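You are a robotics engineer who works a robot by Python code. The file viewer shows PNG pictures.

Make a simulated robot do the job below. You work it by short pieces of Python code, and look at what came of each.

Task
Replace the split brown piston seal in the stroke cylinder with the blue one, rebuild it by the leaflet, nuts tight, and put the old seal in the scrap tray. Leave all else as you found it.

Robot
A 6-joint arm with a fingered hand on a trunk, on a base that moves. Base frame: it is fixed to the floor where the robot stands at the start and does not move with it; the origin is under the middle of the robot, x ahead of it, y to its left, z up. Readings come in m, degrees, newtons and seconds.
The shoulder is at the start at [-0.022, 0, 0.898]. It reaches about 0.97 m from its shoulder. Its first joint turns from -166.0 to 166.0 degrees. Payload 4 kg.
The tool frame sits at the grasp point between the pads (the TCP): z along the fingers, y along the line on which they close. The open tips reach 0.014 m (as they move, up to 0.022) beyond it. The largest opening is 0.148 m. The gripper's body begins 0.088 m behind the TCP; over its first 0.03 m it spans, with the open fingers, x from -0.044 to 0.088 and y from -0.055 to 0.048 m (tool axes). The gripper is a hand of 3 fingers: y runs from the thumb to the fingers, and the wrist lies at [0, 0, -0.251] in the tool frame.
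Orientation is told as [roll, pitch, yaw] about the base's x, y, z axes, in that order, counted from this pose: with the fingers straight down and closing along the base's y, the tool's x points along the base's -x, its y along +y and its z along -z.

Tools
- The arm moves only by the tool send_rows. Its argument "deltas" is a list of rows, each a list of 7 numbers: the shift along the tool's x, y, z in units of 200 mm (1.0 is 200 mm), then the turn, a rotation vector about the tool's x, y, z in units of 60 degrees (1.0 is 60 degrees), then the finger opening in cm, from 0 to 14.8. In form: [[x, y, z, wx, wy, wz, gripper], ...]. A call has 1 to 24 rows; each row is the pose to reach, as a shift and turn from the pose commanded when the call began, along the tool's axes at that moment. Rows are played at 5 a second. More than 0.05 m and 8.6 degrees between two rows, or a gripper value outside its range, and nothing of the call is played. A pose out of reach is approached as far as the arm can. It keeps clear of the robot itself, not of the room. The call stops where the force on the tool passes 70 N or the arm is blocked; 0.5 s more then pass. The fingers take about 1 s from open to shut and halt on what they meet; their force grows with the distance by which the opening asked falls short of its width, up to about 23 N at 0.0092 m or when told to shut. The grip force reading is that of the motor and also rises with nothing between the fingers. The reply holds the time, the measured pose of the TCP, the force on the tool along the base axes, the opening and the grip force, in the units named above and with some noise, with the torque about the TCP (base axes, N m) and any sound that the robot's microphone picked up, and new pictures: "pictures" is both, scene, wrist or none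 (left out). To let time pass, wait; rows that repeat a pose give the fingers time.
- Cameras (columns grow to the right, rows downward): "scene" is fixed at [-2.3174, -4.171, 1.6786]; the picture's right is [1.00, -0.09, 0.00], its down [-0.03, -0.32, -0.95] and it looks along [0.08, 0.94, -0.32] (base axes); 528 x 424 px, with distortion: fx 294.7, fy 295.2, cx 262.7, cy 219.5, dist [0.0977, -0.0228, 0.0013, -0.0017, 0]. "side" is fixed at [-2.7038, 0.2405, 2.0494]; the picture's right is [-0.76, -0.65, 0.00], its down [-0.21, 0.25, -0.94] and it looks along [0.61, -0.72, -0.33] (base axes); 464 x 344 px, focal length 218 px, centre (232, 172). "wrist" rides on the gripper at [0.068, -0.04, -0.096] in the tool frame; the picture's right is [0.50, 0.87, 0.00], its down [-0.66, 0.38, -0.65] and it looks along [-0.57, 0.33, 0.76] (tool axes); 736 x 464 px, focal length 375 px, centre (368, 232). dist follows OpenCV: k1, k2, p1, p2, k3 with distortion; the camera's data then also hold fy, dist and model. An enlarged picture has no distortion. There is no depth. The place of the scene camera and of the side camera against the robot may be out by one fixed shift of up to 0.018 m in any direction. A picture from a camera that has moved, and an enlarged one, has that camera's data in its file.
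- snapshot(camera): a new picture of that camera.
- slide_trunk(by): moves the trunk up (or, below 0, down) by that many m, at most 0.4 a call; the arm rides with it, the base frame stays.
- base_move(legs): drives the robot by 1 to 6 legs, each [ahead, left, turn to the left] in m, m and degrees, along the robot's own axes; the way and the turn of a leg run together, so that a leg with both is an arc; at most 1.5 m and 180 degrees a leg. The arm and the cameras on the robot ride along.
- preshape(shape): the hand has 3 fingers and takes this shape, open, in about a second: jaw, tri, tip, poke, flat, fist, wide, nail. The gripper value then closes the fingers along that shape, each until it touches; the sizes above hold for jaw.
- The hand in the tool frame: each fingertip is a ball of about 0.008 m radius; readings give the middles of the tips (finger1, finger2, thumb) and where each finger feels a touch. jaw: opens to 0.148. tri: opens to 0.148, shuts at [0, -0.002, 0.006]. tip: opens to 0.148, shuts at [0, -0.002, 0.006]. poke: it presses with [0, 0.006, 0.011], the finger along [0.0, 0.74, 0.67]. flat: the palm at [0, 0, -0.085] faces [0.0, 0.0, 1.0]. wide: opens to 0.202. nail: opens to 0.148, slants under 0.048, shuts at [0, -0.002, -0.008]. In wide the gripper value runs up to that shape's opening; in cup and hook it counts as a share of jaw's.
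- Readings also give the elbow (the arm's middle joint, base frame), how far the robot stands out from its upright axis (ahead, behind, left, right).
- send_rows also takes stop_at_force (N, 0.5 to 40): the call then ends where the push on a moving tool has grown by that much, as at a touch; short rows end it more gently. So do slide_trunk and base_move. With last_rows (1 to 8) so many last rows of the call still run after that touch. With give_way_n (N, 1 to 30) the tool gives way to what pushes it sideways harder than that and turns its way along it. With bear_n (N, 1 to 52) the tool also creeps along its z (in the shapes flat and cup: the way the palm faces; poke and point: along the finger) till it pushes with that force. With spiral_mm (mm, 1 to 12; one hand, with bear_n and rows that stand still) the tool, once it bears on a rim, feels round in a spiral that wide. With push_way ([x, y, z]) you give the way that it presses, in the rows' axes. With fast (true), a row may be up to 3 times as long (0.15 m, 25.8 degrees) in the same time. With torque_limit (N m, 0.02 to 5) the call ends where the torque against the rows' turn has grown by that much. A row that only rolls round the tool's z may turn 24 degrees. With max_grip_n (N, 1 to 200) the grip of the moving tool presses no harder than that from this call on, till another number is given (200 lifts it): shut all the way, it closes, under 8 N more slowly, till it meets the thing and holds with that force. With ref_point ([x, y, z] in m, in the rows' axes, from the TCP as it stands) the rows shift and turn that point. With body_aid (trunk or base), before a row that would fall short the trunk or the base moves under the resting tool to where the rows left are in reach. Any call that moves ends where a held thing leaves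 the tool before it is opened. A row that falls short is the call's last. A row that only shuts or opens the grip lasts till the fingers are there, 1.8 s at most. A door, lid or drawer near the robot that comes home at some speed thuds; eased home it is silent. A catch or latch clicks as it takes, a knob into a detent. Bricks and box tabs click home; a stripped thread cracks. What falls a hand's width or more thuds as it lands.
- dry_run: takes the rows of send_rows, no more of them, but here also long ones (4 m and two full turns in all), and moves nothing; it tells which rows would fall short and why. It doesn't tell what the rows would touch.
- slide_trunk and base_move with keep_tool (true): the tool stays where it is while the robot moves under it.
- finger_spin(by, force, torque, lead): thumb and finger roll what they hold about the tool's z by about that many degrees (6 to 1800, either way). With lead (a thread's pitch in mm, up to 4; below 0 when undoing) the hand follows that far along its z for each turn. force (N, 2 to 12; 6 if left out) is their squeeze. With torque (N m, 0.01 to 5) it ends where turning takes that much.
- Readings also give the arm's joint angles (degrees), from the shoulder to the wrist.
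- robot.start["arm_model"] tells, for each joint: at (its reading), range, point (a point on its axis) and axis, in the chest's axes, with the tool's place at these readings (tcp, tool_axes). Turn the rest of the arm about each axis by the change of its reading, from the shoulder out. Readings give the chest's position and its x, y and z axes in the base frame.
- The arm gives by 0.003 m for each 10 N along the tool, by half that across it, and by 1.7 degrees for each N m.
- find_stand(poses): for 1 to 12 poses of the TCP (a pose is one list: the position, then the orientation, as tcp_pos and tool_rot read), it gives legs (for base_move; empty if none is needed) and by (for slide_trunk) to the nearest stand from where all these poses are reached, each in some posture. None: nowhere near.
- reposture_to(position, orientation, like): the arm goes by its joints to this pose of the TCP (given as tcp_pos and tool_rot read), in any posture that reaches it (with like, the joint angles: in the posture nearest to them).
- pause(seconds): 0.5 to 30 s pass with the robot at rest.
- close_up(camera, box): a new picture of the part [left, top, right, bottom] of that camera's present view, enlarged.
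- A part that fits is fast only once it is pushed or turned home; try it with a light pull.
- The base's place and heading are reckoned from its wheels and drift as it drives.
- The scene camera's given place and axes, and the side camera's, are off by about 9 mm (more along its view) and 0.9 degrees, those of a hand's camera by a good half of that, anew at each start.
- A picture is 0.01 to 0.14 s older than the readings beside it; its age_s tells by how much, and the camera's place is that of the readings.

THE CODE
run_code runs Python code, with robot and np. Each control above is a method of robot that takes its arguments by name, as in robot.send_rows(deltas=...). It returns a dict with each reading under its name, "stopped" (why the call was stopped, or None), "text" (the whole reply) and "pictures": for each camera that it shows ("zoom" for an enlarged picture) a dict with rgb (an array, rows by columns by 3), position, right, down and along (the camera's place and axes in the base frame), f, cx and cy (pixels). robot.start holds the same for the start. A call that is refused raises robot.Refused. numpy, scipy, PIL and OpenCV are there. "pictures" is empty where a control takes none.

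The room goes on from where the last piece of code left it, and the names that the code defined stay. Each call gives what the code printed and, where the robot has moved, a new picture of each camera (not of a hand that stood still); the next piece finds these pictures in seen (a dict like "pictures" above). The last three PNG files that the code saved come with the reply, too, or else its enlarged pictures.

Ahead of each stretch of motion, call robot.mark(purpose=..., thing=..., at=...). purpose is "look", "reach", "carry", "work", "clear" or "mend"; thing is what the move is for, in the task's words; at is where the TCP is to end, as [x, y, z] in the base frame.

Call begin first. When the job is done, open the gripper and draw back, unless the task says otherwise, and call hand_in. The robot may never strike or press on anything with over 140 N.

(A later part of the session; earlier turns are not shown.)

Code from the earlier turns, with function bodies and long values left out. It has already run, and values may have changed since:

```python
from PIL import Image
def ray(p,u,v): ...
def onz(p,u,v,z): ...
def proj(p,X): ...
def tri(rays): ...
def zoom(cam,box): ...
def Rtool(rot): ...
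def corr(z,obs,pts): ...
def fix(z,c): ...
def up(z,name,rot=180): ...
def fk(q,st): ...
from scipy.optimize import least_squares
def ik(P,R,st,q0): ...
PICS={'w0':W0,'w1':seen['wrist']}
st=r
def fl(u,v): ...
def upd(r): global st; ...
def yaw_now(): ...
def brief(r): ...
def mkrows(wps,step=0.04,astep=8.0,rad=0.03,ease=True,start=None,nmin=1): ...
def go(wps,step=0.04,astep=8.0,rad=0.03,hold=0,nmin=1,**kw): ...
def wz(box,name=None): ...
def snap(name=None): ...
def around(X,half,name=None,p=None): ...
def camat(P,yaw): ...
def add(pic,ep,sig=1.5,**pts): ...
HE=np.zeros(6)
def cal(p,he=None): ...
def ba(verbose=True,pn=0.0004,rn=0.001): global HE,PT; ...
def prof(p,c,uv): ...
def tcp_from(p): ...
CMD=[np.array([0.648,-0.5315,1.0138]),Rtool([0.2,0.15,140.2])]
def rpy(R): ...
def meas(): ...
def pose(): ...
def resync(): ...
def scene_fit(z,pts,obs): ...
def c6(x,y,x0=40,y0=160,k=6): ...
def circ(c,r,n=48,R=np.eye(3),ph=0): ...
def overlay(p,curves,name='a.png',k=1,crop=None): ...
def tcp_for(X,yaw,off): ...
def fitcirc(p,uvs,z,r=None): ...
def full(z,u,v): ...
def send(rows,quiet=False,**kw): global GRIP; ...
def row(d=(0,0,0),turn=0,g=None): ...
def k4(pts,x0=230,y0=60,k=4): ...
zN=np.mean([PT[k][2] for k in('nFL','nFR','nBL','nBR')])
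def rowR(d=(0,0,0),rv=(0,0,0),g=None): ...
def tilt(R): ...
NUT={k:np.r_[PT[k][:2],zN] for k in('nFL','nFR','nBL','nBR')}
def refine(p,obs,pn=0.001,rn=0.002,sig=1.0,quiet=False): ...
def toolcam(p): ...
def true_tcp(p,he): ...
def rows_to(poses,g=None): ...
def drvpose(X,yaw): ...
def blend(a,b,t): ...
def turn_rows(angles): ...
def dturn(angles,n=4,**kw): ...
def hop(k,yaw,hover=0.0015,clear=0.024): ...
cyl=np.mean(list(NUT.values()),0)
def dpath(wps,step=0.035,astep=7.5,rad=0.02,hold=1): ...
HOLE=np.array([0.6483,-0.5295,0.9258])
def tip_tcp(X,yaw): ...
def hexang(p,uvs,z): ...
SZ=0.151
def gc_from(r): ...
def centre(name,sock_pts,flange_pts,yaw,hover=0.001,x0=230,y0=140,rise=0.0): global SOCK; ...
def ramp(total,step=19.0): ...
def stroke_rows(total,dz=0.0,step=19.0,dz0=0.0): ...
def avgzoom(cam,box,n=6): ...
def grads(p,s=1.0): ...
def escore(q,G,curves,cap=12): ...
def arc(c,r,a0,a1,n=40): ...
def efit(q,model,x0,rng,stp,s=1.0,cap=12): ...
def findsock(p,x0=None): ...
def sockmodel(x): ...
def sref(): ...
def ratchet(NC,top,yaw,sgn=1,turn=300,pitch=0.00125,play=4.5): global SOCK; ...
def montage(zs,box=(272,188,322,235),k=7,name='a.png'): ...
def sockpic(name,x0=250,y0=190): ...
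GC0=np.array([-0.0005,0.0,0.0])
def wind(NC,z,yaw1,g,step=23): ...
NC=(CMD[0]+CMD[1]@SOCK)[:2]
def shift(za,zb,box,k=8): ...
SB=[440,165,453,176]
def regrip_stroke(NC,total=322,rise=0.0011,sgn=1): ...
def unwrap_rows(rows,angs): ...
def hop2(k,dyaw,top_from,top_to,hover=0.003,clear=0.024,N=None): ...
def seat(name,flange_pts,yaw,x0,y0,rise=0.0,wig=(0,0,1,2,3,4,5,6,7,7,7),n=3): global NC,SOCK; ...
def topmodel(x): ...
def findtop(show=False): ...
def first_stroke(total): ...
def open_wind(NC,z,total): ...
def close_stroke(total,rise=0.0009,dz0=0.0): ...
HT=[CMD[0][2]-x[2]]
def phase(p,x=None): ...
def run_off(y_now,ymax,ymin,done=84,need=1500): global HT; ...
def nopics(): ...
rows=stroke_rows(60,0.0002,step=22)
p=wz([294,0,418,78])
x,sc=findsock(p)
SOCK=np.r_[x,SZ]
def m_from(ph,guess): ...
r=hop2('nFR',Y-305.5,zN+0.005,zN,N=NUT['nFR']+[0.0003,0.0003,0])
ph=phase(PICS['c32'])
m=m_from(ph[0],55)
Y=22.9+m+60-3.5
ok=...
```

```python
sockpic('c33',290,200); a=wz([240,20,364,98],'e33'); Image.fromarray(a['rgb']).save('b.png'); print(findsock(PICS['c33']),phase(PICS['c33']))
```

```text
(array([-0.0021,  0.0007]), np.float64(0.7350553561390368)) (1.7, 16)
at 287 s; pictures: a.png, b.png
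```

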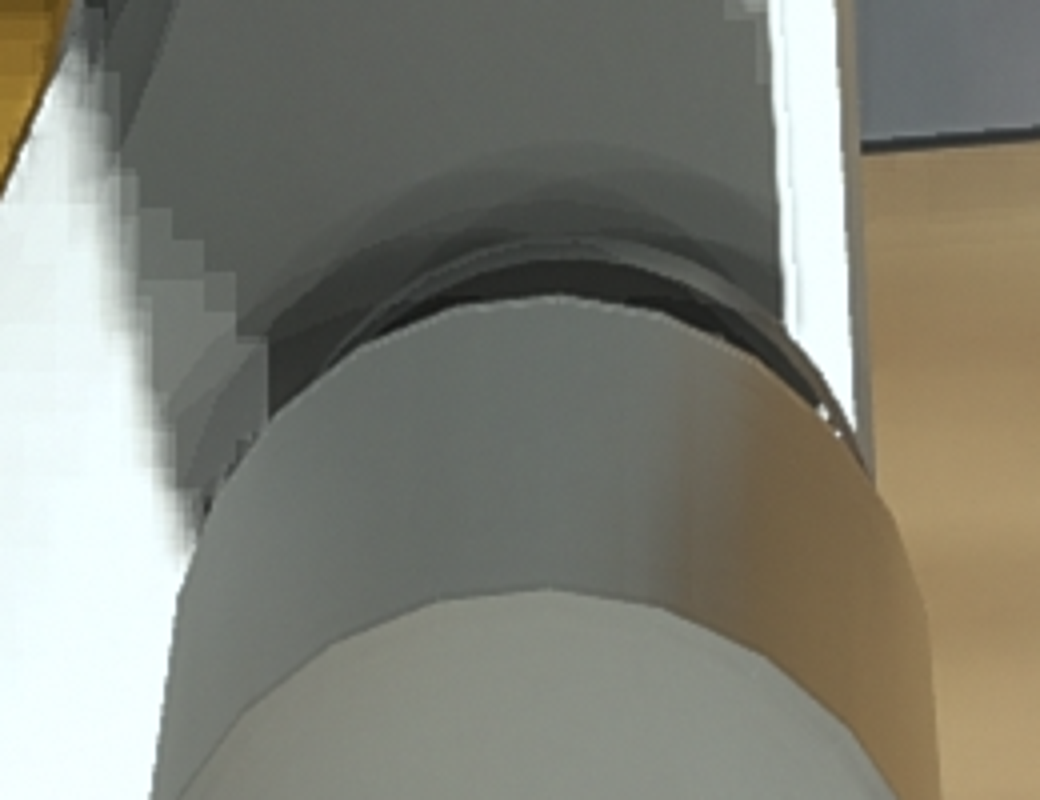

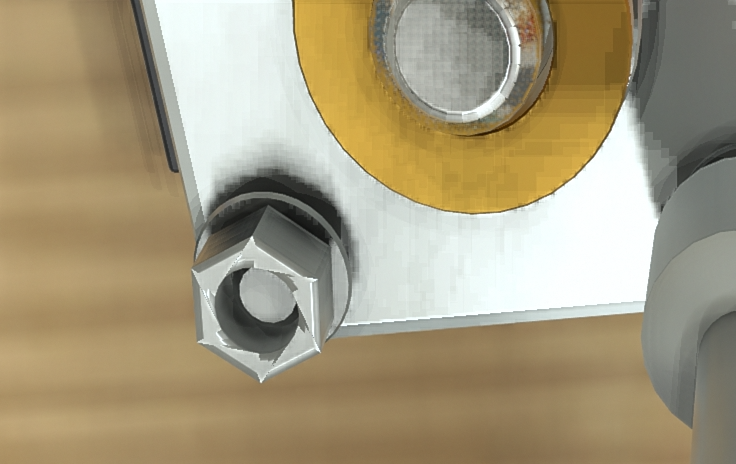

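```python
print('FL',hexang(PICS['e33'],[(251,236),(317,278),(322,351),(263,382),(198,343),(194,269)],zN+0.005))
p=PICS['c33']; x,sc=findsock(p); SOCK=np.r_[x,SZ]; Pt,Rt=true_tcp(p,HE)
f=fitcirc(cal(p),k4([(335,360),(400,295),(480,252),(565,237),(660,250),(745,297),(815,372),(860,460)],290,200),zN-0.0107,0.0085); off=(Pt+Rt@SOCK)[:2]-f[0]; print(f,off)
q=cal(PICS['c32']); f2=fitcirc(q,k4([(228,540),(240,450),(285,362),(350,295),(430,247),(530,228),(620,240),(700,280),(760,335)],270,190),zN-0.0107,0.0085)
d=onz(q,*k4([(372,331)],270,190)[0],zN-0.0097)[:2]-f2[0]; print(np.degrees(np.arctan2(d[1],d[0]))%60,np.linalg.norm(d))
```

```text
FL (array([ 0.4972, -0.299 ,  1.0129]), 0.0074, -9.4)
(array([ 0.496 , -0.3512]), 0.00012099037195734824) [-0.0003  0.0009]
21.41410081234921 0.0075938994384485295
at 287 s; pictures: none, as the robot has not moved
```

```python
NC=(CMD[0]+CMD[1]@SOCK)[:2]-off; Y=154
T=drvpose([*NC,zN+0.0015],Y)
send(rows_to([(CMD[0]+[0,0,0.002],CMD[1]),blend((CMD[0]+[0,0,0.002],CMD[1]),T,0.6),T,T]),quiet=True); z0=CMD[0][2]
r=dturn([0,0,1,2,3,4,5,6,7,7,7,7,7,7],n=4); s_=z0-r['tcp_pos'][2]; print('sank',s_)
if s_>0.006: yend=run_off(Y+7,423,92,need=1560); print(yend,rpy(CMD[1]))
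nopics()
```

```text
time_s=290.5 tcp_pos=[0.4969, -0.3494, 1.1601] tool_rot=[0.3, 0.5, 161.0] wrist_force=[-0.2, -0.2, 2.0] wrist_torque=[-0.01, 0.03, -0.02] width=0.0291 finger_force=22.6 joint angles=[11.7, -6.5, 0.0, 104.6, 1.5, 72.9, 97.2]
   >> mean force: [-0.05, -0.01, 2.66] | touch: [[0.0122, 0.009, 0.0052], [-0.0149, 0.0071, 0.0053], [0.0013, -0.0149, 0.005]] | joints allow a turn about the tool's z of: [70.0, -270.0]
   cmd [ 0.4971 -0.3502  1.159 ] [  0.23   0.55 161.  ] meas-cmd mm [-0.2  0.8  1. ]
sank 0.00029309418431955336
at 291 s; pictures: scene, wrist, side, a.png
```

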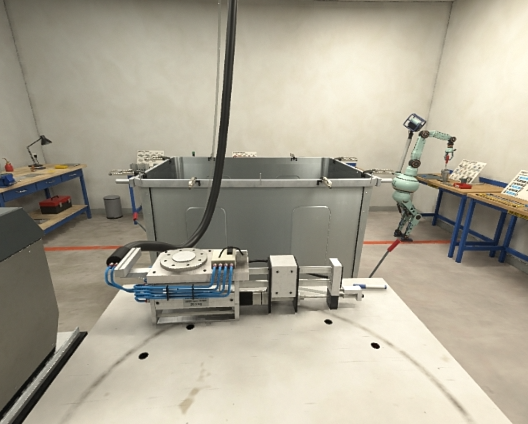

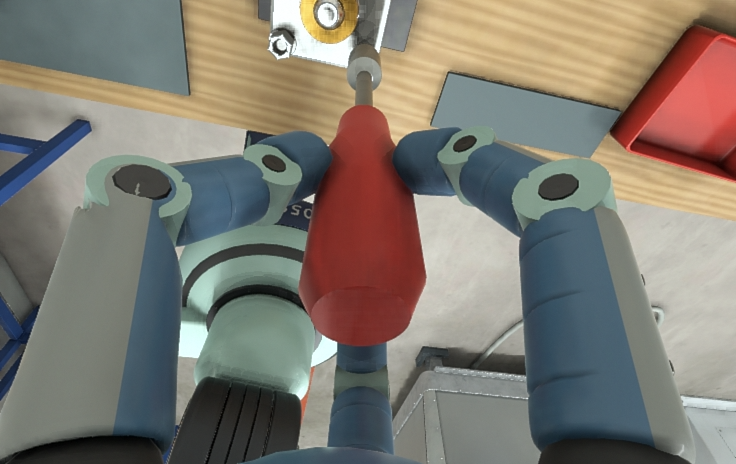

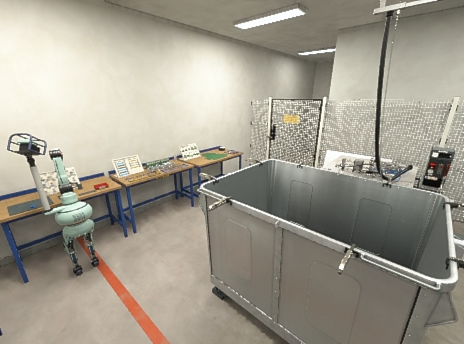

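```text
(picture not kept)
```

```python
sockpic('c34',280,200); print(findsock(PICS['c34']),phase(PICS['c34']))
```

```text
(array([-0.0016, -0.0006]), np.float64(0.7422189849349361)) (1.7, 15)
at 291 s; pictures: a.png
```

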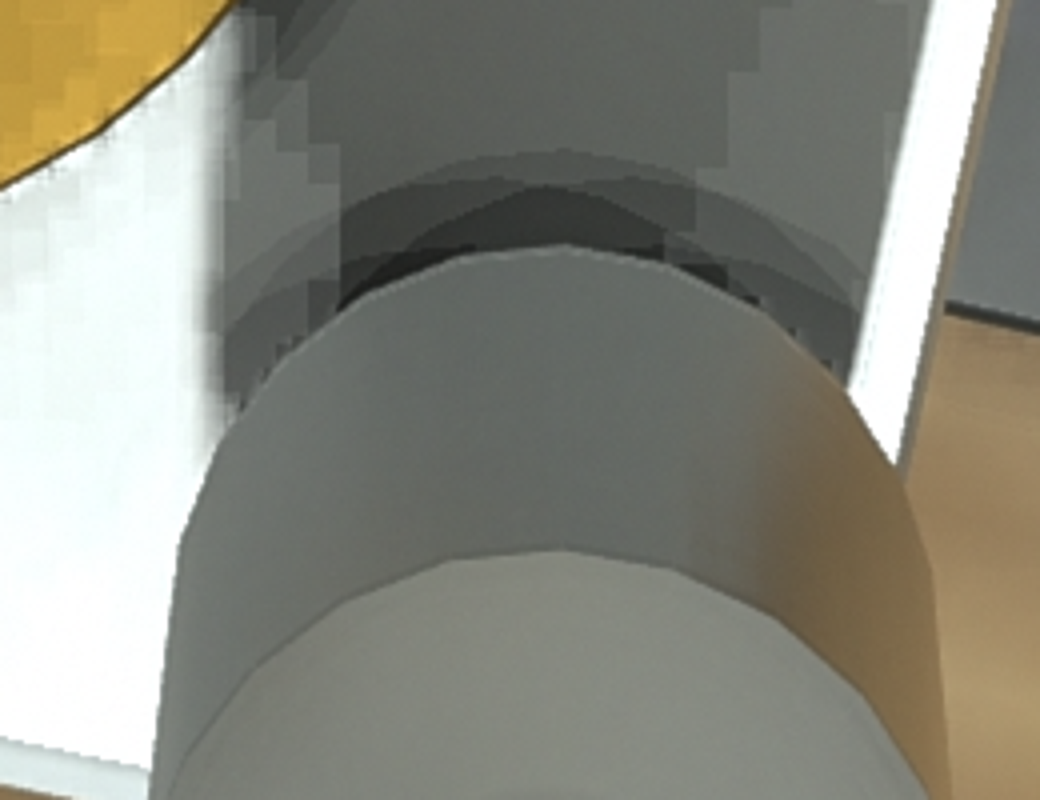

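```python
r=send([row([0,0,0.004]),row([0,0,0.0065]),row([0,0,0.0065])],quiet=True)
sockpic('c35',280,170); print(findsock(PICS['c35']),phase(PICS['c35']))
```

```text
(array([-0.0008, -0.0014]), np.float64(0.7185561329428549)) (2.3, 15)
at 291 s; pictures: scene, wrist, side, a.png
```

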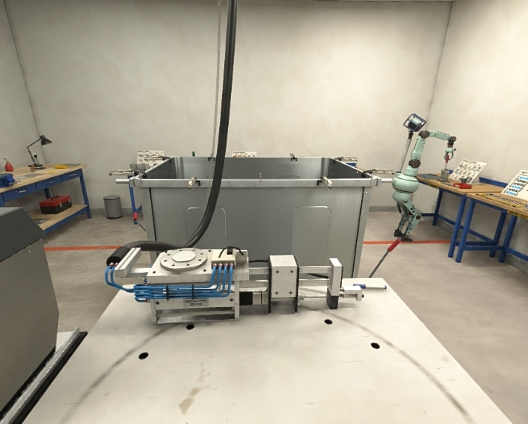

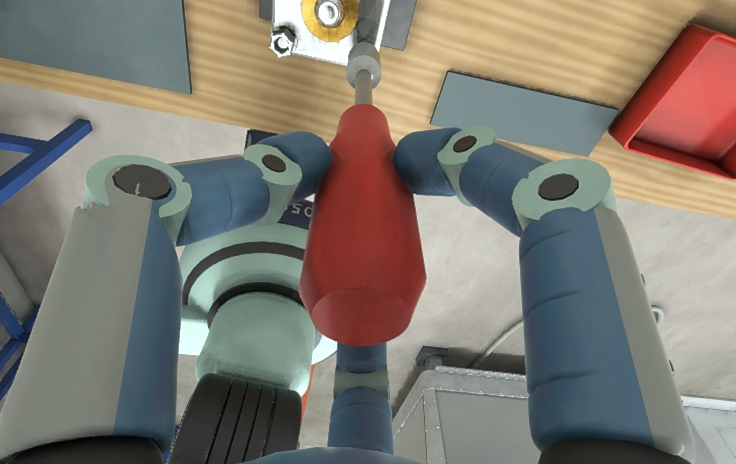

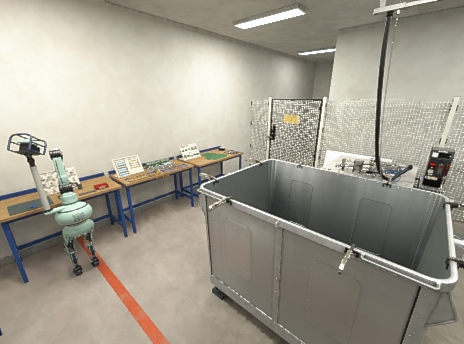

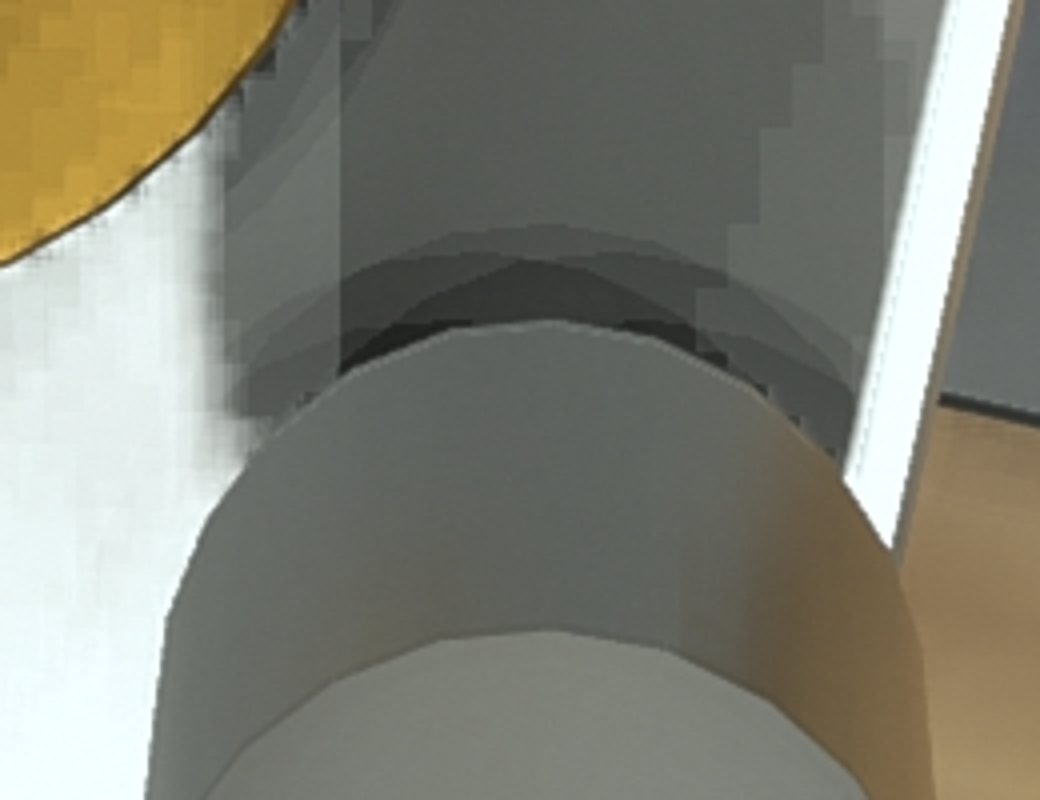

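```python
a=wz([255,0,425,107],'e35')
```

```text
at 291 s; pictures: 339_zoom.png
```

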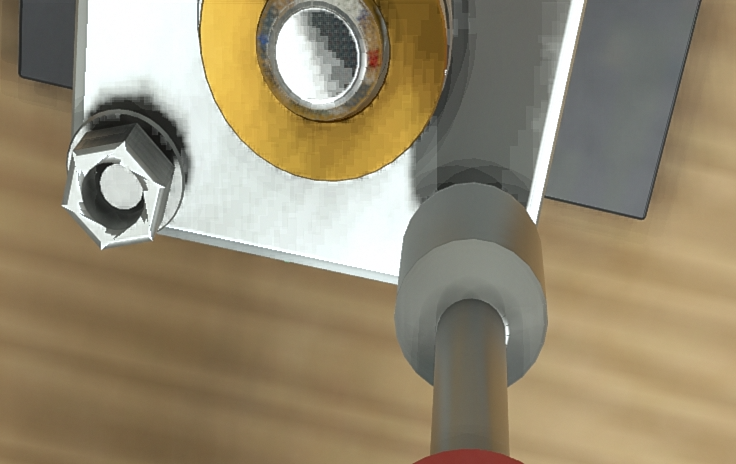

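```python
STUD={k:np.r_[PT[k][:2],zN-0.0006] for k in NUT}
p=PICS['e35']; he=refine(p,[(STUD['nFL'],(122,187)),('rodtop',(317,56)),('plFR',(644,218))])
Pt,Rt=true_tcp(p,he); x,sc=findsock(PICS['c35']); SOCK=np.r_[x,SZ]; off=(Pt+Rt@SOCK)-PT['nFR']; print(Pt,CMD[0],off)
print(onz(cal(p,he),19,75,PT['plFR'][2]),PT['plFL'])
x,sc=findtop(); print(x,sc); print(gc_from(st))
overlay(cal(p,he),[circ(PT['nFR']-[0,0,0.011],0.0085),circ(PT['nFR'],0.0075),circ(Pt+Rt@SOCK,0.0103)],k=2,crop=(330,120,620,400))
```

```text
refine [ 0.0021 -0.0005  0.0001  0.0004  0.0002  0.0008] [-0.3 -0.2  0.7  0.1 -0.4  0. ]
[ 0.4973 -0.3506  1.1631] [ 0.4971 -0.3502  1.1655] [0.0017 0.0015 0.0041]
[ 0.4746 -0.2556  0.8646] [ 0.4746 -0.2561  0.864 ]
[-0.0021  0.0011 -0.0416] 0.7750663243653101
[-0.0013  0.0006  0.006 ]
at 291 s; pictures: a.png
```

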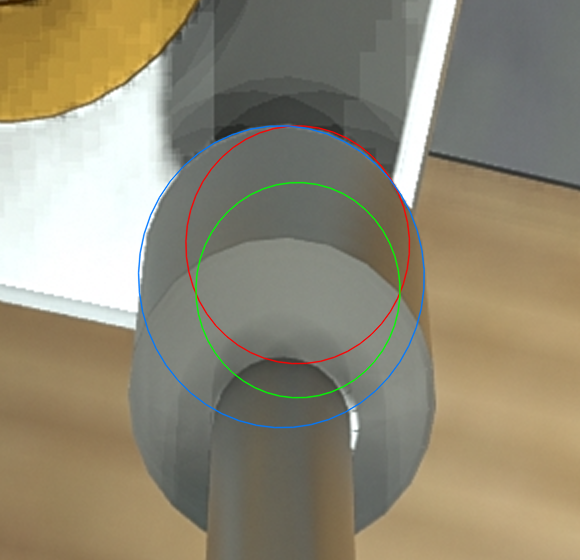

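```python
SZ=0.1498; CMD[0][2]=1.1635; GC=np.array([-0.0015,0.0007,0.006])
x,sc=findsock(PICS['c35']); SOCK=np.r_[x,SZ]; off=(Pt+Rt@SOCK)-PT['nFR']; print(off)
NC=(CMD[0]+CMD[1]@SOCK)[:2]-off[:2]; T=drvpose([*NC,zN+0.005],156)
send(rows_to([blend(pose(),T,t) for t in(0.6,1,1)]),quiet=True)
sockpic('c36',280,170); print(findsock(PICS['c36']),phase(PICS['c36']))
```

```text
[0.0021 0.0015 0.0053]
(array([-0.0004, -0.0016]), np.float64(0.7299883264360548)) (2.7, 18)
at 292 s; pictures: scene, wrist, side, a.png
```

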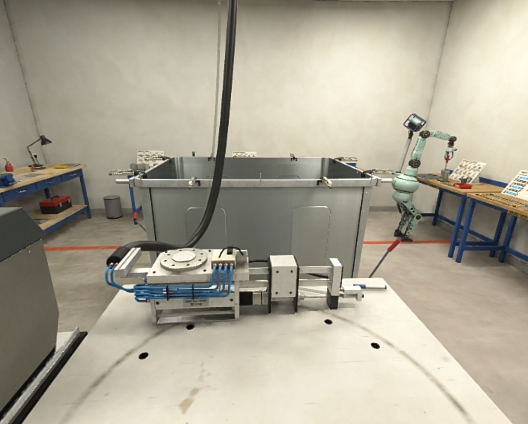

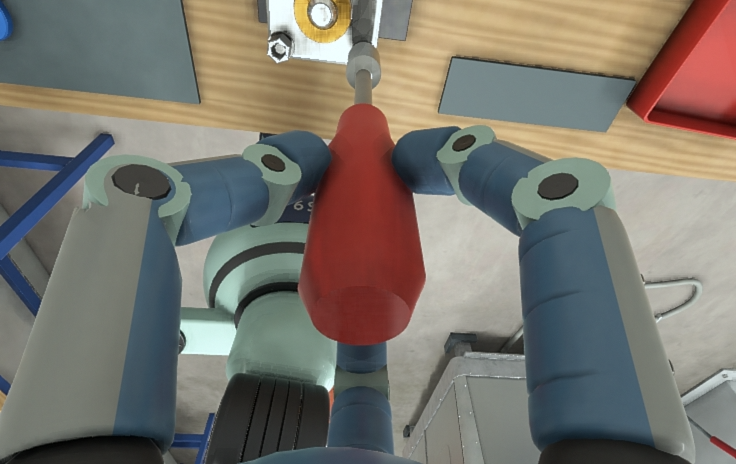

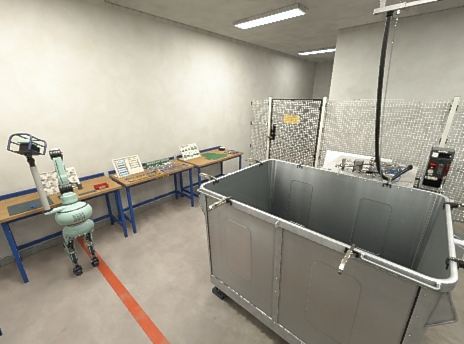

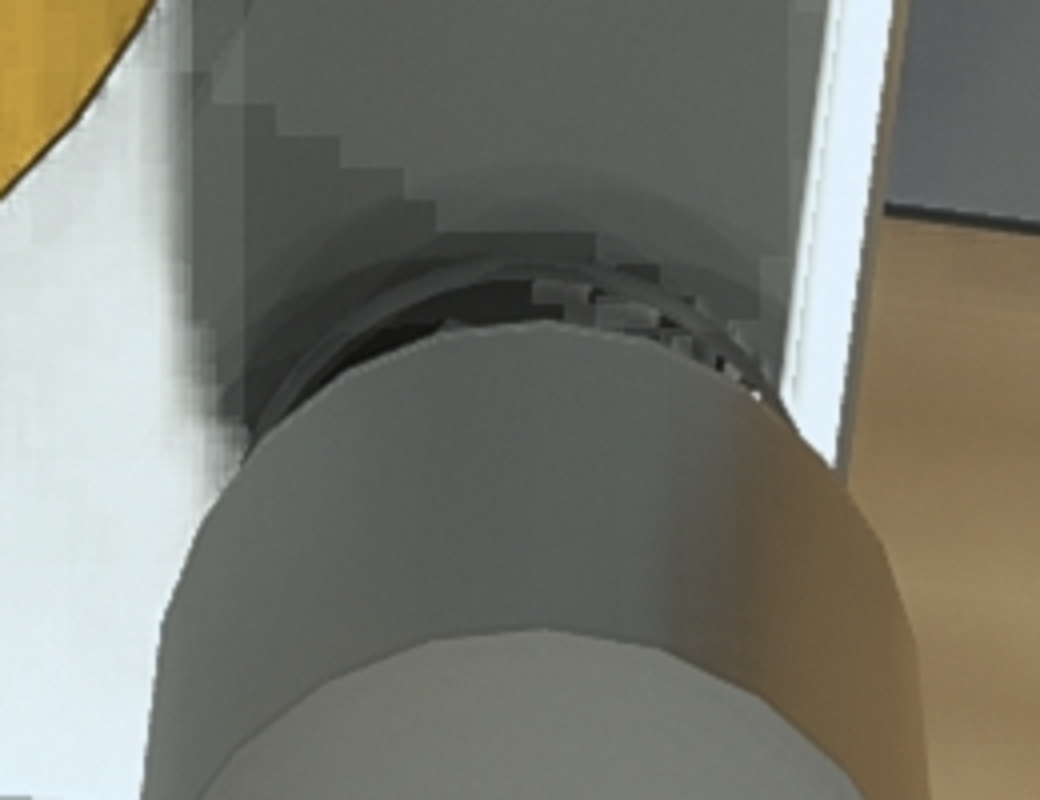

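```python
fp=[(265,425),(310,355),(375,300),(450,268),(525,258),(610,270),(690,308),(750,360),(785,410)]
q=cal(PICS['c36']); f2=fitcirc(q,k4(fp,280,170),zN-0.0107,0.0085)
d=onz(q,*k4([(443,320)],280,170)[0],zN-0.0097)[:2]-f2[0]; na=np.degrees(np.arctan2(d[1],d[0]))%60; print(na,np.linalg.norm(d))
Y=na+16.2+120-3.5; print(Y)
ok=seat('c36',fp,Y,280,170,rise=0.0003,wig=(0,0,1,2,3,4,5,6,7,7,7,7,7,7),n=3.5)
if ok: yend=run_off(Y+7,423,92,need=1560); print(yend,rpy(CMD[1]))
nopics()
```

```text
22.961542084558396 0.007609918226778577
155.6615420845584
SOCK [-0.0004 -0.0016  0.1498] 0.73 flange (array([ 0.4961, -0.351 ]), 0.0001198794241230837) off [ 0.946  -0.0331] NC [ 0.4953 -0.3509]
time_s=295.7 tcp_pos=[0.4959, -0.3515, 1.1501] tool_rot=[1.2, -0.5, 162.5] wrist_force=[0.1, 0.5, 1.0] wrist_torque=[0.0, -0.03, -0.02] width=0.0289 finger_force=23.4 joint angles=[11.2, -5.6, 0.0, 105.0, 0.7, 72.5, 96.4]
   >> mean force: [-0.19, 0.03, 0.36] | touch: [[0.0117, 0.0091, 0.0048], [-0.0128, 0.0065, 0.0053], [0.0003, -0.0152, 0.0047]] | joints allow a turn about the tool's z of: [70.0, -260.0]
   cmd [ 0.497  -0.3506  1.1493] [  0.93  -0.43 162.66] meas-cmd mm [-1.1 -0.9  0.8]
sank 0.008683565738166088
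end [0.6, -0.6, -1.0] [-0.08, -0.04, 0.01] None
  turned 342 height 1.1921 0.88
t 308.9 closed [0.1, -0.4, 0.5] end [0.2, 0.1, -0.3] [0.04, -0.03, 0.0] 0.0272 None
  turned 671 height 1.1925 0.87
t 318.4 closed [0.1, 0.5, 0.3] end [0.1, -0.4, 0.2] [-0.01, -0.02, -0.01] 0.0294 None
  turned 1000 height 1.1937 0.87
t 328.2 closed [-0.7, 0.1, -0.5] end [0.3, 0.4, 0.6] [-0.02, -0.01, -0.04] 0.0282 None
  turned 1329 height 1.1947 0.87
t 336.9 closed [-0.2, 0.3, 0.1] end [0.5, 0.8, 0.0] [-0.05, -0.09, 0.02] 0.0286 None
324.6615420845583 [  0.       0.     -35.3419]
at 337 s; pictures: scene, wrist, side, a.png
```

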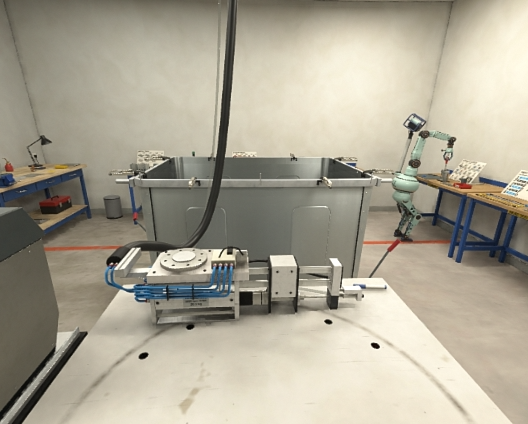

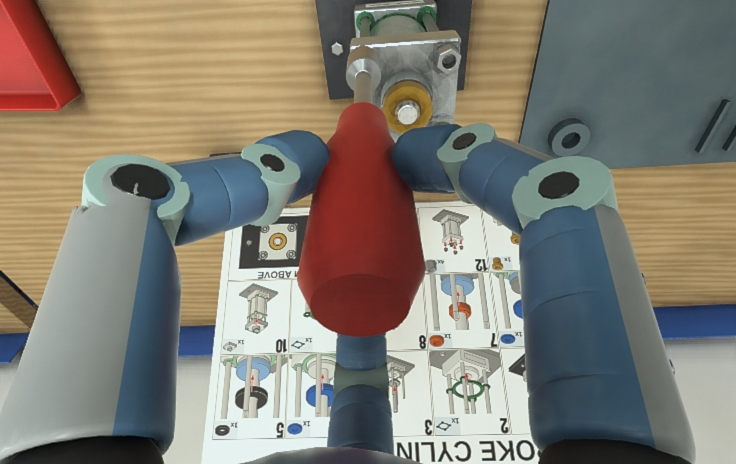

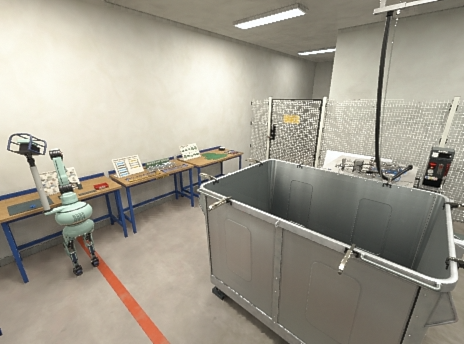

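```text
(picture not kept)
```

```python
x,sc=findtop(); SZ=0.1912+x[2]; print(x,sc)
p=wz([294,0,418,78]); x,sc=findsock(p); SOCK=np.r_[x,SZ]; print(SOCK,sc,phase(p,x)); GC=np.array([-0.0007,0.0008,0.006])
S=CMD[0]+CMD[1]@SOCK
robot.mark(purpose='carry',thing='nut driver',at=[0.648,-0.5295,1.016])
r=send(dpath([(S+[0,0,0.03],None),([0.515,-0.395,1.035],-40)],step=0.02,rad=0.01))
p=snap(); a=around(cyl+[0,0,0.005],80,'c37',cal(p)); b=avgzoom('scene',SB,3)
Image.fromarray(a['rgb']).save('a.png'); Image.fromarray(b['rgb'][160:270,170:330]).resize((1120,770),Image.BICUBIC).save('b.png')
```

```text
[ 0.008   0.0138 -0.0443] 0.20571238322584523
[-0.0014 -0.0009  0.1469] 0.5748673057067036 (5.1, 10)
time_s=338.3 tcp_pos=[0.514, -0.3952, 1.182] tool_rot=[0.4, 0.4, -40.0] wrist_force=[0.0, -0.1, -0.9] wrist_torque=[-0.03, 0.02, -0.02] width=0.0286 finger_force=22.9 joint angles=[18.7, -2.3, 0.0, 96.1, 3.4, 78.1, -69.0]
   >> touch: [[0.0131, 0.008, 0.0052], [-0.0134, 0.0059, 0.005], [0.0009, -0.0147, 0.0049]] | joints allow a turn about the tool's z of: [240.0, -100.0]
   cmd [ 0.5139 -0.3952  1.1819] [  0.68   0.28 -40.  ] meas-cmd mm [0.1 0.  0.1]
at 338 s; pictures: scene, wrist, side, a.png, b.png
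```

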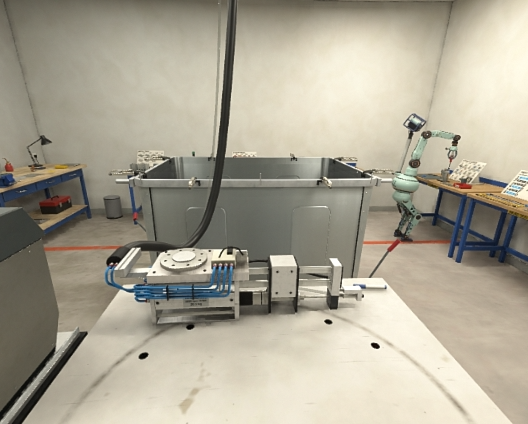

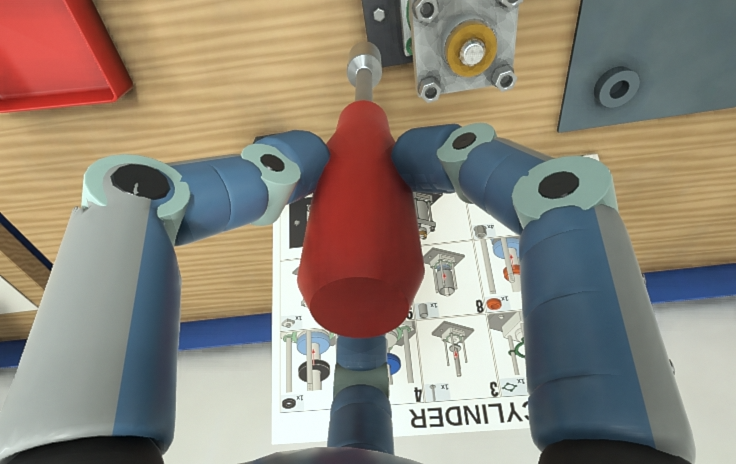

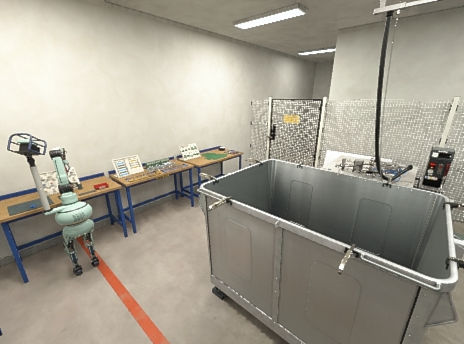

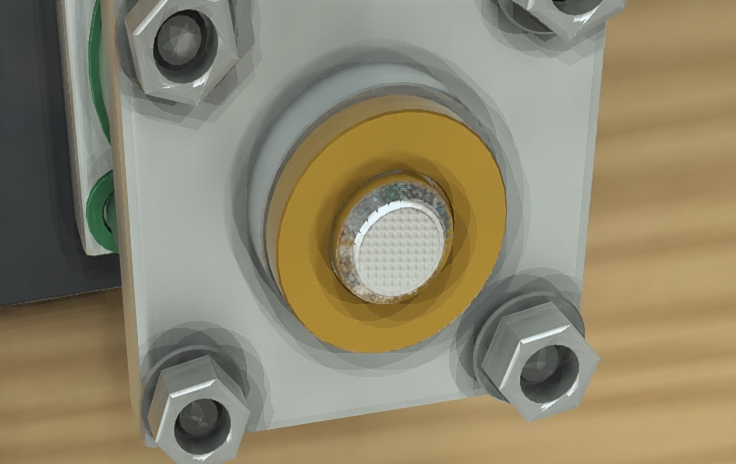

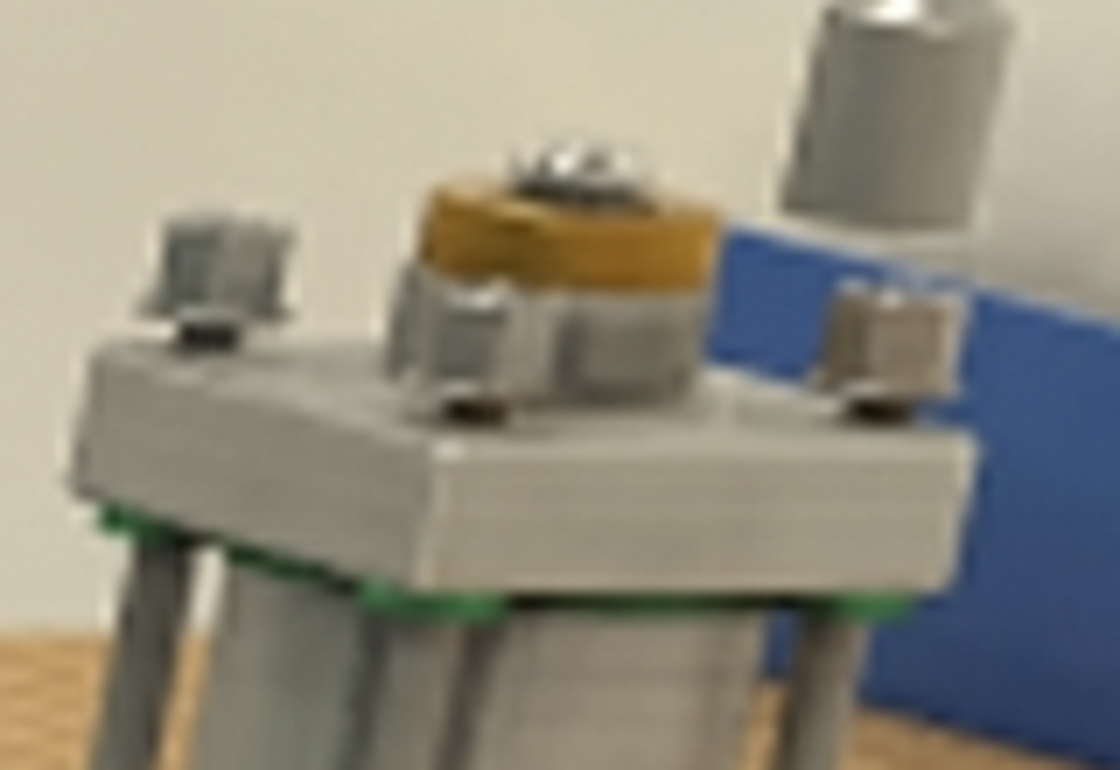

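```python
def hexang2(p,uvs,c,z):
    X=np.array([onz(cal(p),*uv,z) for uv in uvs]); d=X-onz(cal(p),*c,z)
    return round(float(np.degrees(np.angle(np.exp(6j*np.arctan2(d[:,1],d[:,0])).mean()))/6%60),1)
print('FR',hexang2(PICS['c37'],[(234,50),(199,104),(144,94),(125,33)],(185,46),zN+0.005),'BL',hexang(PICS['c37'],[(519,340),(570,328),(599,361),(578,407),(527,421),(498,385)],zN+0.005))
SZ=0.1525
p=wz([294,0,418,78]); x,sc=findsock(p); SOCK=np.r_[x,SZ]; print(SOCK,sc,phase(p,x))
r=send(dpath([([0.57,-0.46,1.02],-44),(HOLE+[0,0,0.04],-46.5),(HOLE+[0,0,0.006],-46.5)],step=0.03))
a=wz([298,0,422,100],'c38'); Image.fromarray(a['rgb']).save('a.png')
```

```text
FR 10.8 BL (array([ 0.5507, -0.3001,  1.0129]), 0.0074, -23.9)
[-0.0004 -0.0013  0.1525] 0.6708735047259586 (11.4, 8)
time_s=340.7 tcp_pos=[0.6476, -0.5288, 1.0827] tool_rot=[0.7, -0.3, -46.4] wrist_force=[0.2, 0.5, -1.9] wrist_torque=[0.0, -0.01, 0.01] width=0.0286 finger_force=23.3 joint angles=[27.1, 27.5, 0.0, 68.9, 4.8, 75.3, -71.4]
   >> touch: [[0.0138, 0.0078, 0.0047], [-0.0138, 0.006, 0.0047], [0.0003, -0.015, 0.0058]] | joints allow a turn about the tool's z of: [240.0, -100.0]
   cmd [ 0.6472 -0.5296  1.0843] [  0.81  -0.13 -46.5 ] meas-cmd mm [ 0.4  0.8 -1.6]
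at 341 s; pictures: scene, wrist, side, a.png
```

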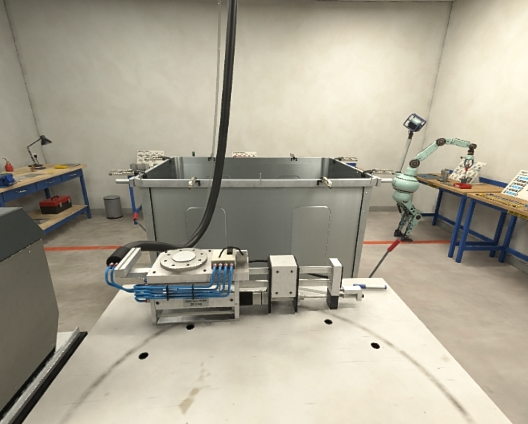

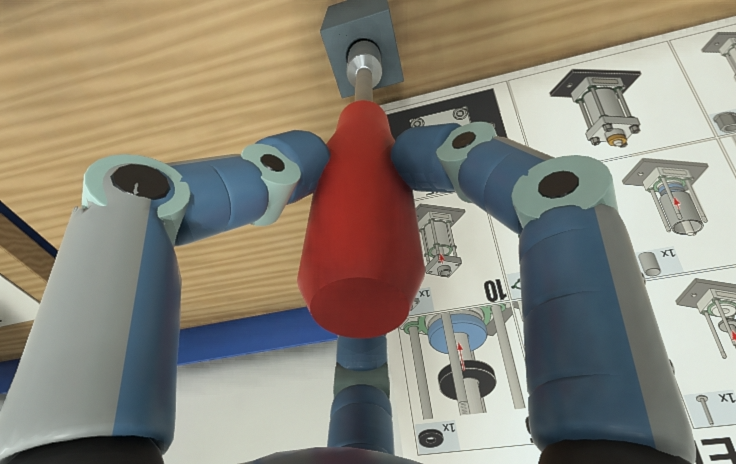

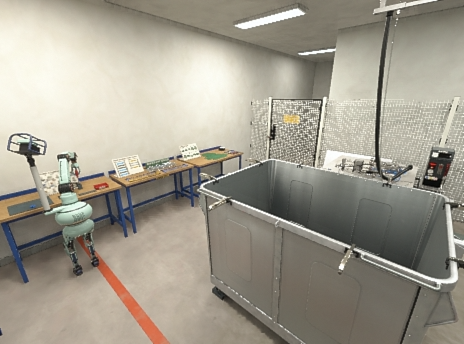

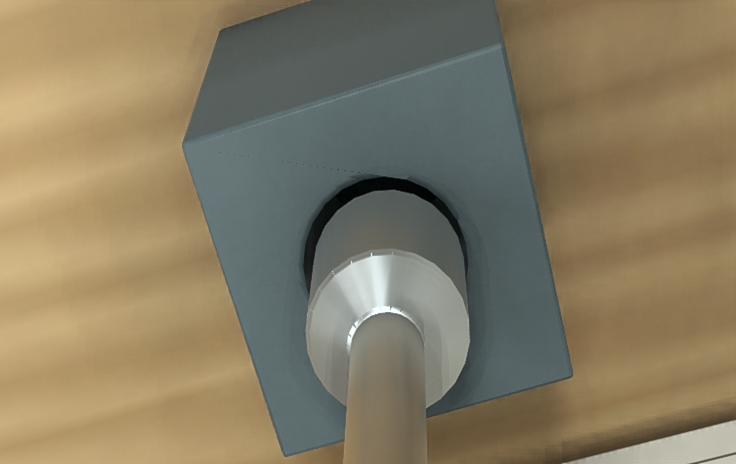

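```python
p=PICS['c38']; print(phase(p)); 
S=CMD[0]+CMD[1]@SOCK
r=send(dpath([(S-[0,0,0.075],None)],step=0.006,rad=0.001,hold=0),stop_at_force=3)
DRV_ANG=3.0
if r['stopped'] and r['tcp_pos'][2]<1.025:
    robot.mark(purpose='clear',thing='nut driver',at=[0.648,-0.53,1.09])
    send([row(g=6.0)],quiet=True)
    Y=313.5; T=tip_tcp(NUT['nFR']+[0,0,0.045],Y)
    robot.mark(purpose='reach',thing='front right nut',at=list(T-[0,0,0.034]))
    r=go([([CMD[0][0],CMD[0][1],1.10],-46.5,6),([0.53,-0.39,1.09],Y,3),(T,Y,2.2)],step=0.035,rad=0.025,hold=2)
    print(r['fingertips'])
    p=snap('w39'); a=around(NUT['nFR']+[0,0,0.005],70,'c39',cal(p)); b=avgzoom('scene',[438,160,454,176],2); PICS['s39']=b
    Image.fromarray(a['rgb']).save('a.png'); Image.fromarray(b['rgb']).save('b.png')
```

```text
(5.6, 4)
time_s=344.4 tcp_pos=[0.6474, -0.5289, 1.0147] tool_rot=[0.7, -0.4, -46.4] wrist_force=[-0.4, -0.3, 0.8] wrist_torque=[-0.01, -0.02, -0.01] width=0.0286 finger_force=23.0 joint angles=[26.5, 30.0, 0.0, 76.0, 5.0, 65.6, -71.7]
   >> touch: [[0.013, 0.0082, 0.0048], [-0.0127, 0.0076, 0.0049], [0.0012, -0.0148, 0.0052]] | joints allow a turn about the tool's z of: [240.0, -100.0] | stopped in row 14: the force on the tool changed by as much as was asked; the commanded pose now lies on the row's line, as far along as the tool got
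   STOPPED stopped in row 14: the force on the tool changed by as much as was asked; the commanded pose now lies on the row's line, as far along as the tool got
   cmd [ 0.6472 -0.5296  1.0148] [  0.81  -0.13 -46.5 ] meas-cmd mm [ 0.2  0.7 -0.1]
time_s=348.4 tcp_pos=[0.4967, -0.3504, 1.0515] tool_rot=[-0.4, 0.1, -46.4] wrist_force=[0.4, -0.7, 0.2] wrist_torque=[0.0, -0.01, 0.01] width=0.0218 finger_force=0.1 joint angles=[11.2, -0.9, 0.0, 116.2, 1.9, 56.3, -55.5]
   >> mean force: [-0.15, 0.25, -0.24] | joints allow a turn about the tool's z of: [220.0, -110.0]
   cmd [ 0.4975 -0.3506  1.0529] [  0.    0.  -46.5] meas-cmd mm [-0.8  0.2 -1.4]
[[0.0174, 0.0089, 0.0065], [-0.0162, 0.0082, 0.0068], [-0.0002, -0.0194, 0.0058]]
at 348 s; pictures: scene, wrist, side, a.png, b.png
```

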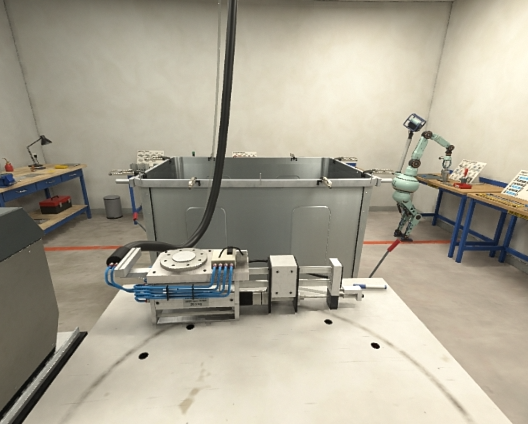

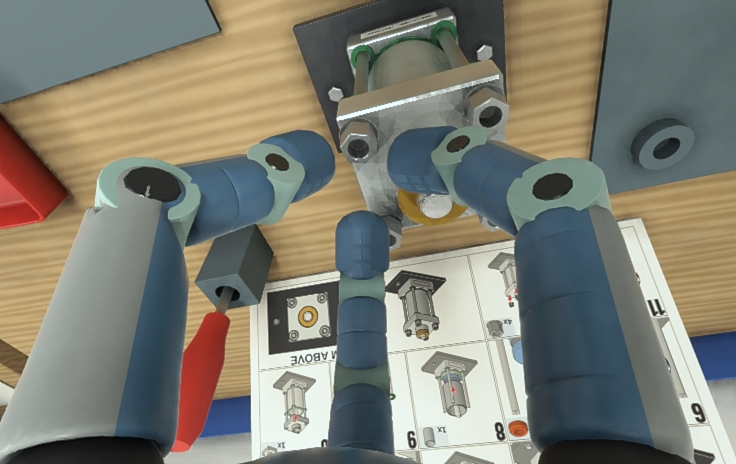

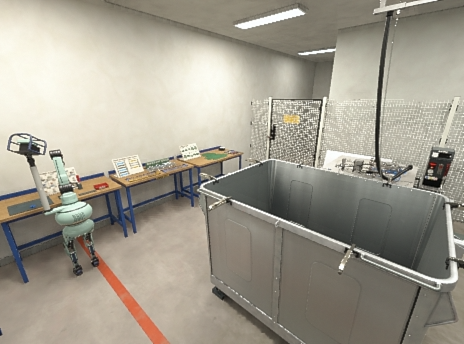

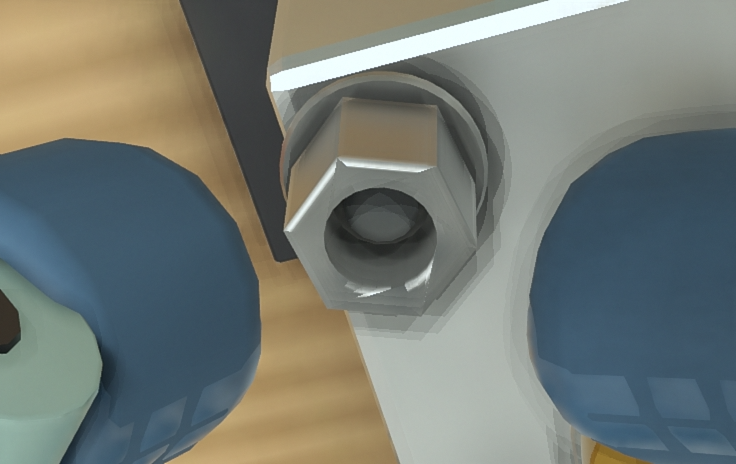

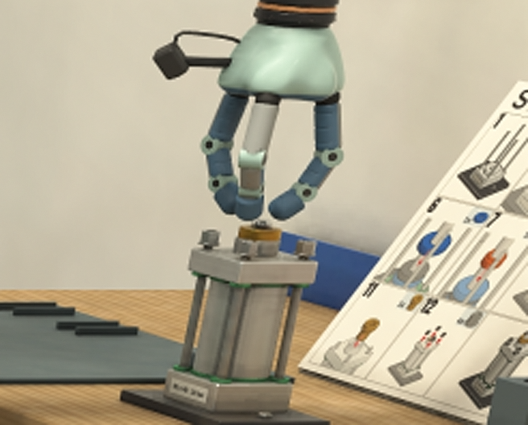

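```python
def tipfit(p,uvs,az):
    tc=toolcam(p); D=np.array([ray(tc,*uv)[1] for uv in uvs]); o=tc['position']; u=np.array([np.cos(np.radians(az)),np.sin(np.radians(az)),0])
    def f(x):
        c=u*x[0]+[0,0,x[1]]; return np.linalg.norm(np.cross(c-o,D),axis=1)-x[2]
    s_=least_squares(f,[0.02,0.008,0.009]); return s_.x.round(4),round(float(np.abs(s_.fun).max()),4)
print('2.2 thumb',tipfit(PICS['c39'],[(110,140),(155,152),(200,178),(235,220),(255,270),(261,320),(255,375),(232,410)],-90))
print('2.2 f1',tipfit(PICS['c39'],[(690,128),(640,139),(600,158),(568,186),(542,235),(529,295),(530,350),(545,390),(585,432)],30))
print('3.0 thumb',tipfit(PICS['c20'],[(112,152),(178,161),(215,185),(245,222),(262,270),(263,320),(250,360),(210,400)],-90))
print('3.0 f1',tipfit(PICS['c20'],[(535,183),(505,198),(478,222),(456,272),(450,315),(455,360),(475,400),(505,422)],30))
print('shut thumb',tipfit(PICS['c22'],[(292,114),(335,118),(365,135),(385,163),(394,190),(390,225)],-90))
print('6.5 thumb',tipfit(PICS['d24'],[(45,192),(78,207),(103,230),(120,265),(126,305),(120,332),(100,360)],-90))
tc=toolcam(PICS['c39']); X=onz(tc,380.5,236,1.0518-1.0129); print('nut',X)
a=wz([300,60,540,211],'e39')
```

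```text
2.2 thumb (array([0.0221, 0.0085, 0.0103]), 0.0002)
2.2 f1 (array([0.0207, 0.0106, 0.0105]), 0.0002)
3.0 thumb (array([0.023 , 0.0066, 0.0104]), 0.0002)
3.0 f1 (array([0.0176, 0.0076, 0.0107]), 0.0002)
shut thumb (array([0.0089, 0.0118, 0.0093]), 0.0001)
6.5 thumb (array([0.02  , 0.0465, 0.0237]), 0.0052)
nut [-0.0015 -0.002   0.0389]
at 348 s; pictures: 389_zoom.png
```

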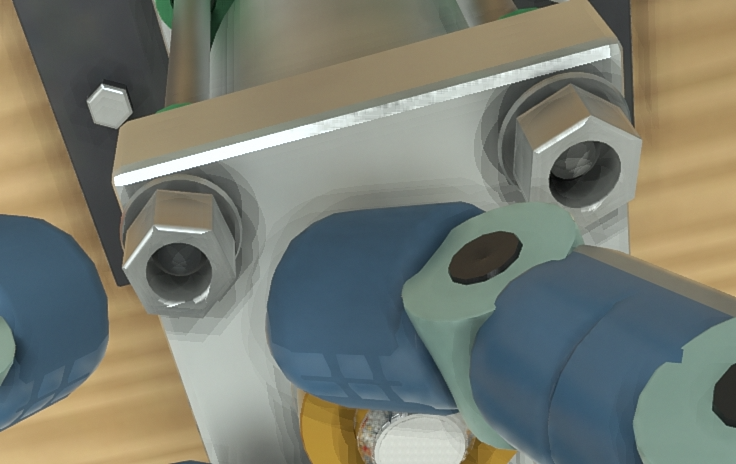

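```python
UP={k:np.r_[PT[k][:2],zN+0.005] for k in NUT}
p=PICS['e39']; he=refine(p,[(UP['nFR'],(179,271)),(UP['nFL'],(585,174)),('boltR',(108,106))],sig=2)
Pt,Rt=true_tcp(p,he); print(Pt,rpy(Rt),CMD[0])
def retrue(Pt): CMD[0]=Pt.copy()
retrue(Pt)
GCT=np.array([0,-0.001,0])
def tip_tcp(X,yaw): return np.array(X,float)-Rtool([0,0,yaw])@GCT
T=tip_tcp([*PT['nFR'][:2],1.0205],Y)
r=go([(T+[0,0,0.012],Y),(T,Y)],step=0.012,rad=0.003,hold=1)
r=send([row(g=0.5)]*2,max_grip_n=8); print(r['fingertips'])
a=wz([290,120,430,240],'c40'); b=avgzoom('scene',[438,163,452,176],2)
r=send([row([0,0,0.003*i]) for i in range(1,5)],stop_at_force=4)
c=wz([290,120,430,240],'c41')
for n_,z in zip('abc',(a,b,c)): Image.fromarray(z['rgb']).save(n_+'.png')
```

```text
refine [-0.0006 -0.0008  0.0002 -0.0016  0.0007 -0.0013] [-0.2  0.7 -0.3 -1.6  0.6  1.4]
[ 0.496  -0.349   1.0524] [ -0.1546   0.0127 -46.2321] [ 0.4975 -0.3506  1.0529]
time_s=349.5 tcp_pos=[0.4979, -0.3528, 1.0206] tool_rot=[-0.4, 0.2, -46.4] wrist_force=[0.1, 0.3, -0.6] wrist_torque=[-0.03, -0.01, 0.0] width=0.0216 finger_force=0.2 joint angles=[11.5, 1.9, 0.0, 118.5, 2.1, 51.3, -56.1]
   >> joints allow a turn about the tool's z of: [220.0, -110.0]
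   cmd [ 0.4967 -0.351   1.0205] [  0.    0.  -46.5] meas-cmd mm [ 1.2 -1.8  0.1]
time_s=350.6 tcp_pos=[0.4977, -0.3527, 1.0205] tool_rot=[-0.4, 0.1, -46.4] wrist_force=[-0.8, 0.5, 0.0] wrist_torque=[0.01, 0.03, 0.05] width=0.0117 finger_force=5.8 joint angles=[11.5, 1.9, 0.0, 118.5, 2.1, 51.2, -56.1]
   >> mean force: [-0.14, 0.08, 0.21] | touch: [[0.0056, 0.0032, 0.0058], [-0.0048, 0.0032, 0.0054], [0.0001, -0.0071, 0.0052]] | joints allow a turn about the tool's z of: [220.0, -110.0]
   cmd [ 0.4967 -0.351   1.0205] [  0.    0.  -46.5] meas-cmd mm [ 1.  -1.7  0. ]
[[0.0109, 0.0066, 0.0055], [-0.0102, 0.0061, 0.0048], [-0.0002, -0.0129, 0.005]]
time_s=351.8 tcp_pos=[0.4988, -0.3525, 1.035] tool_rot=[-0.3, 0.1, -46.4] wrist_force=[-0.5, -0.1, -0.3] wrist_torque=[0.0, -0.01, 0.01] width=0.0116 finger_force=5.7 joint angles=[11.5, 0.8, 0.0, 117.6, 2.0, 53.1, -56.0]
   >> touch: [[0.0058, 0.0029, 0.0054], [-0.0057, 0.0031, 0.0047], [-0.0001, -0.007, 0.0051]] | joints allow a turn about the tool's z of: [220.0, -110.0]
   cmd [ 0.4967 -0.351   1.0325] [  0.    0.  -46.5] meas-cmd mm [ 2.1 -1.5  2.5]
at 352 s; pictures: scene, wrist, side, a.png, b.png, c.png
```

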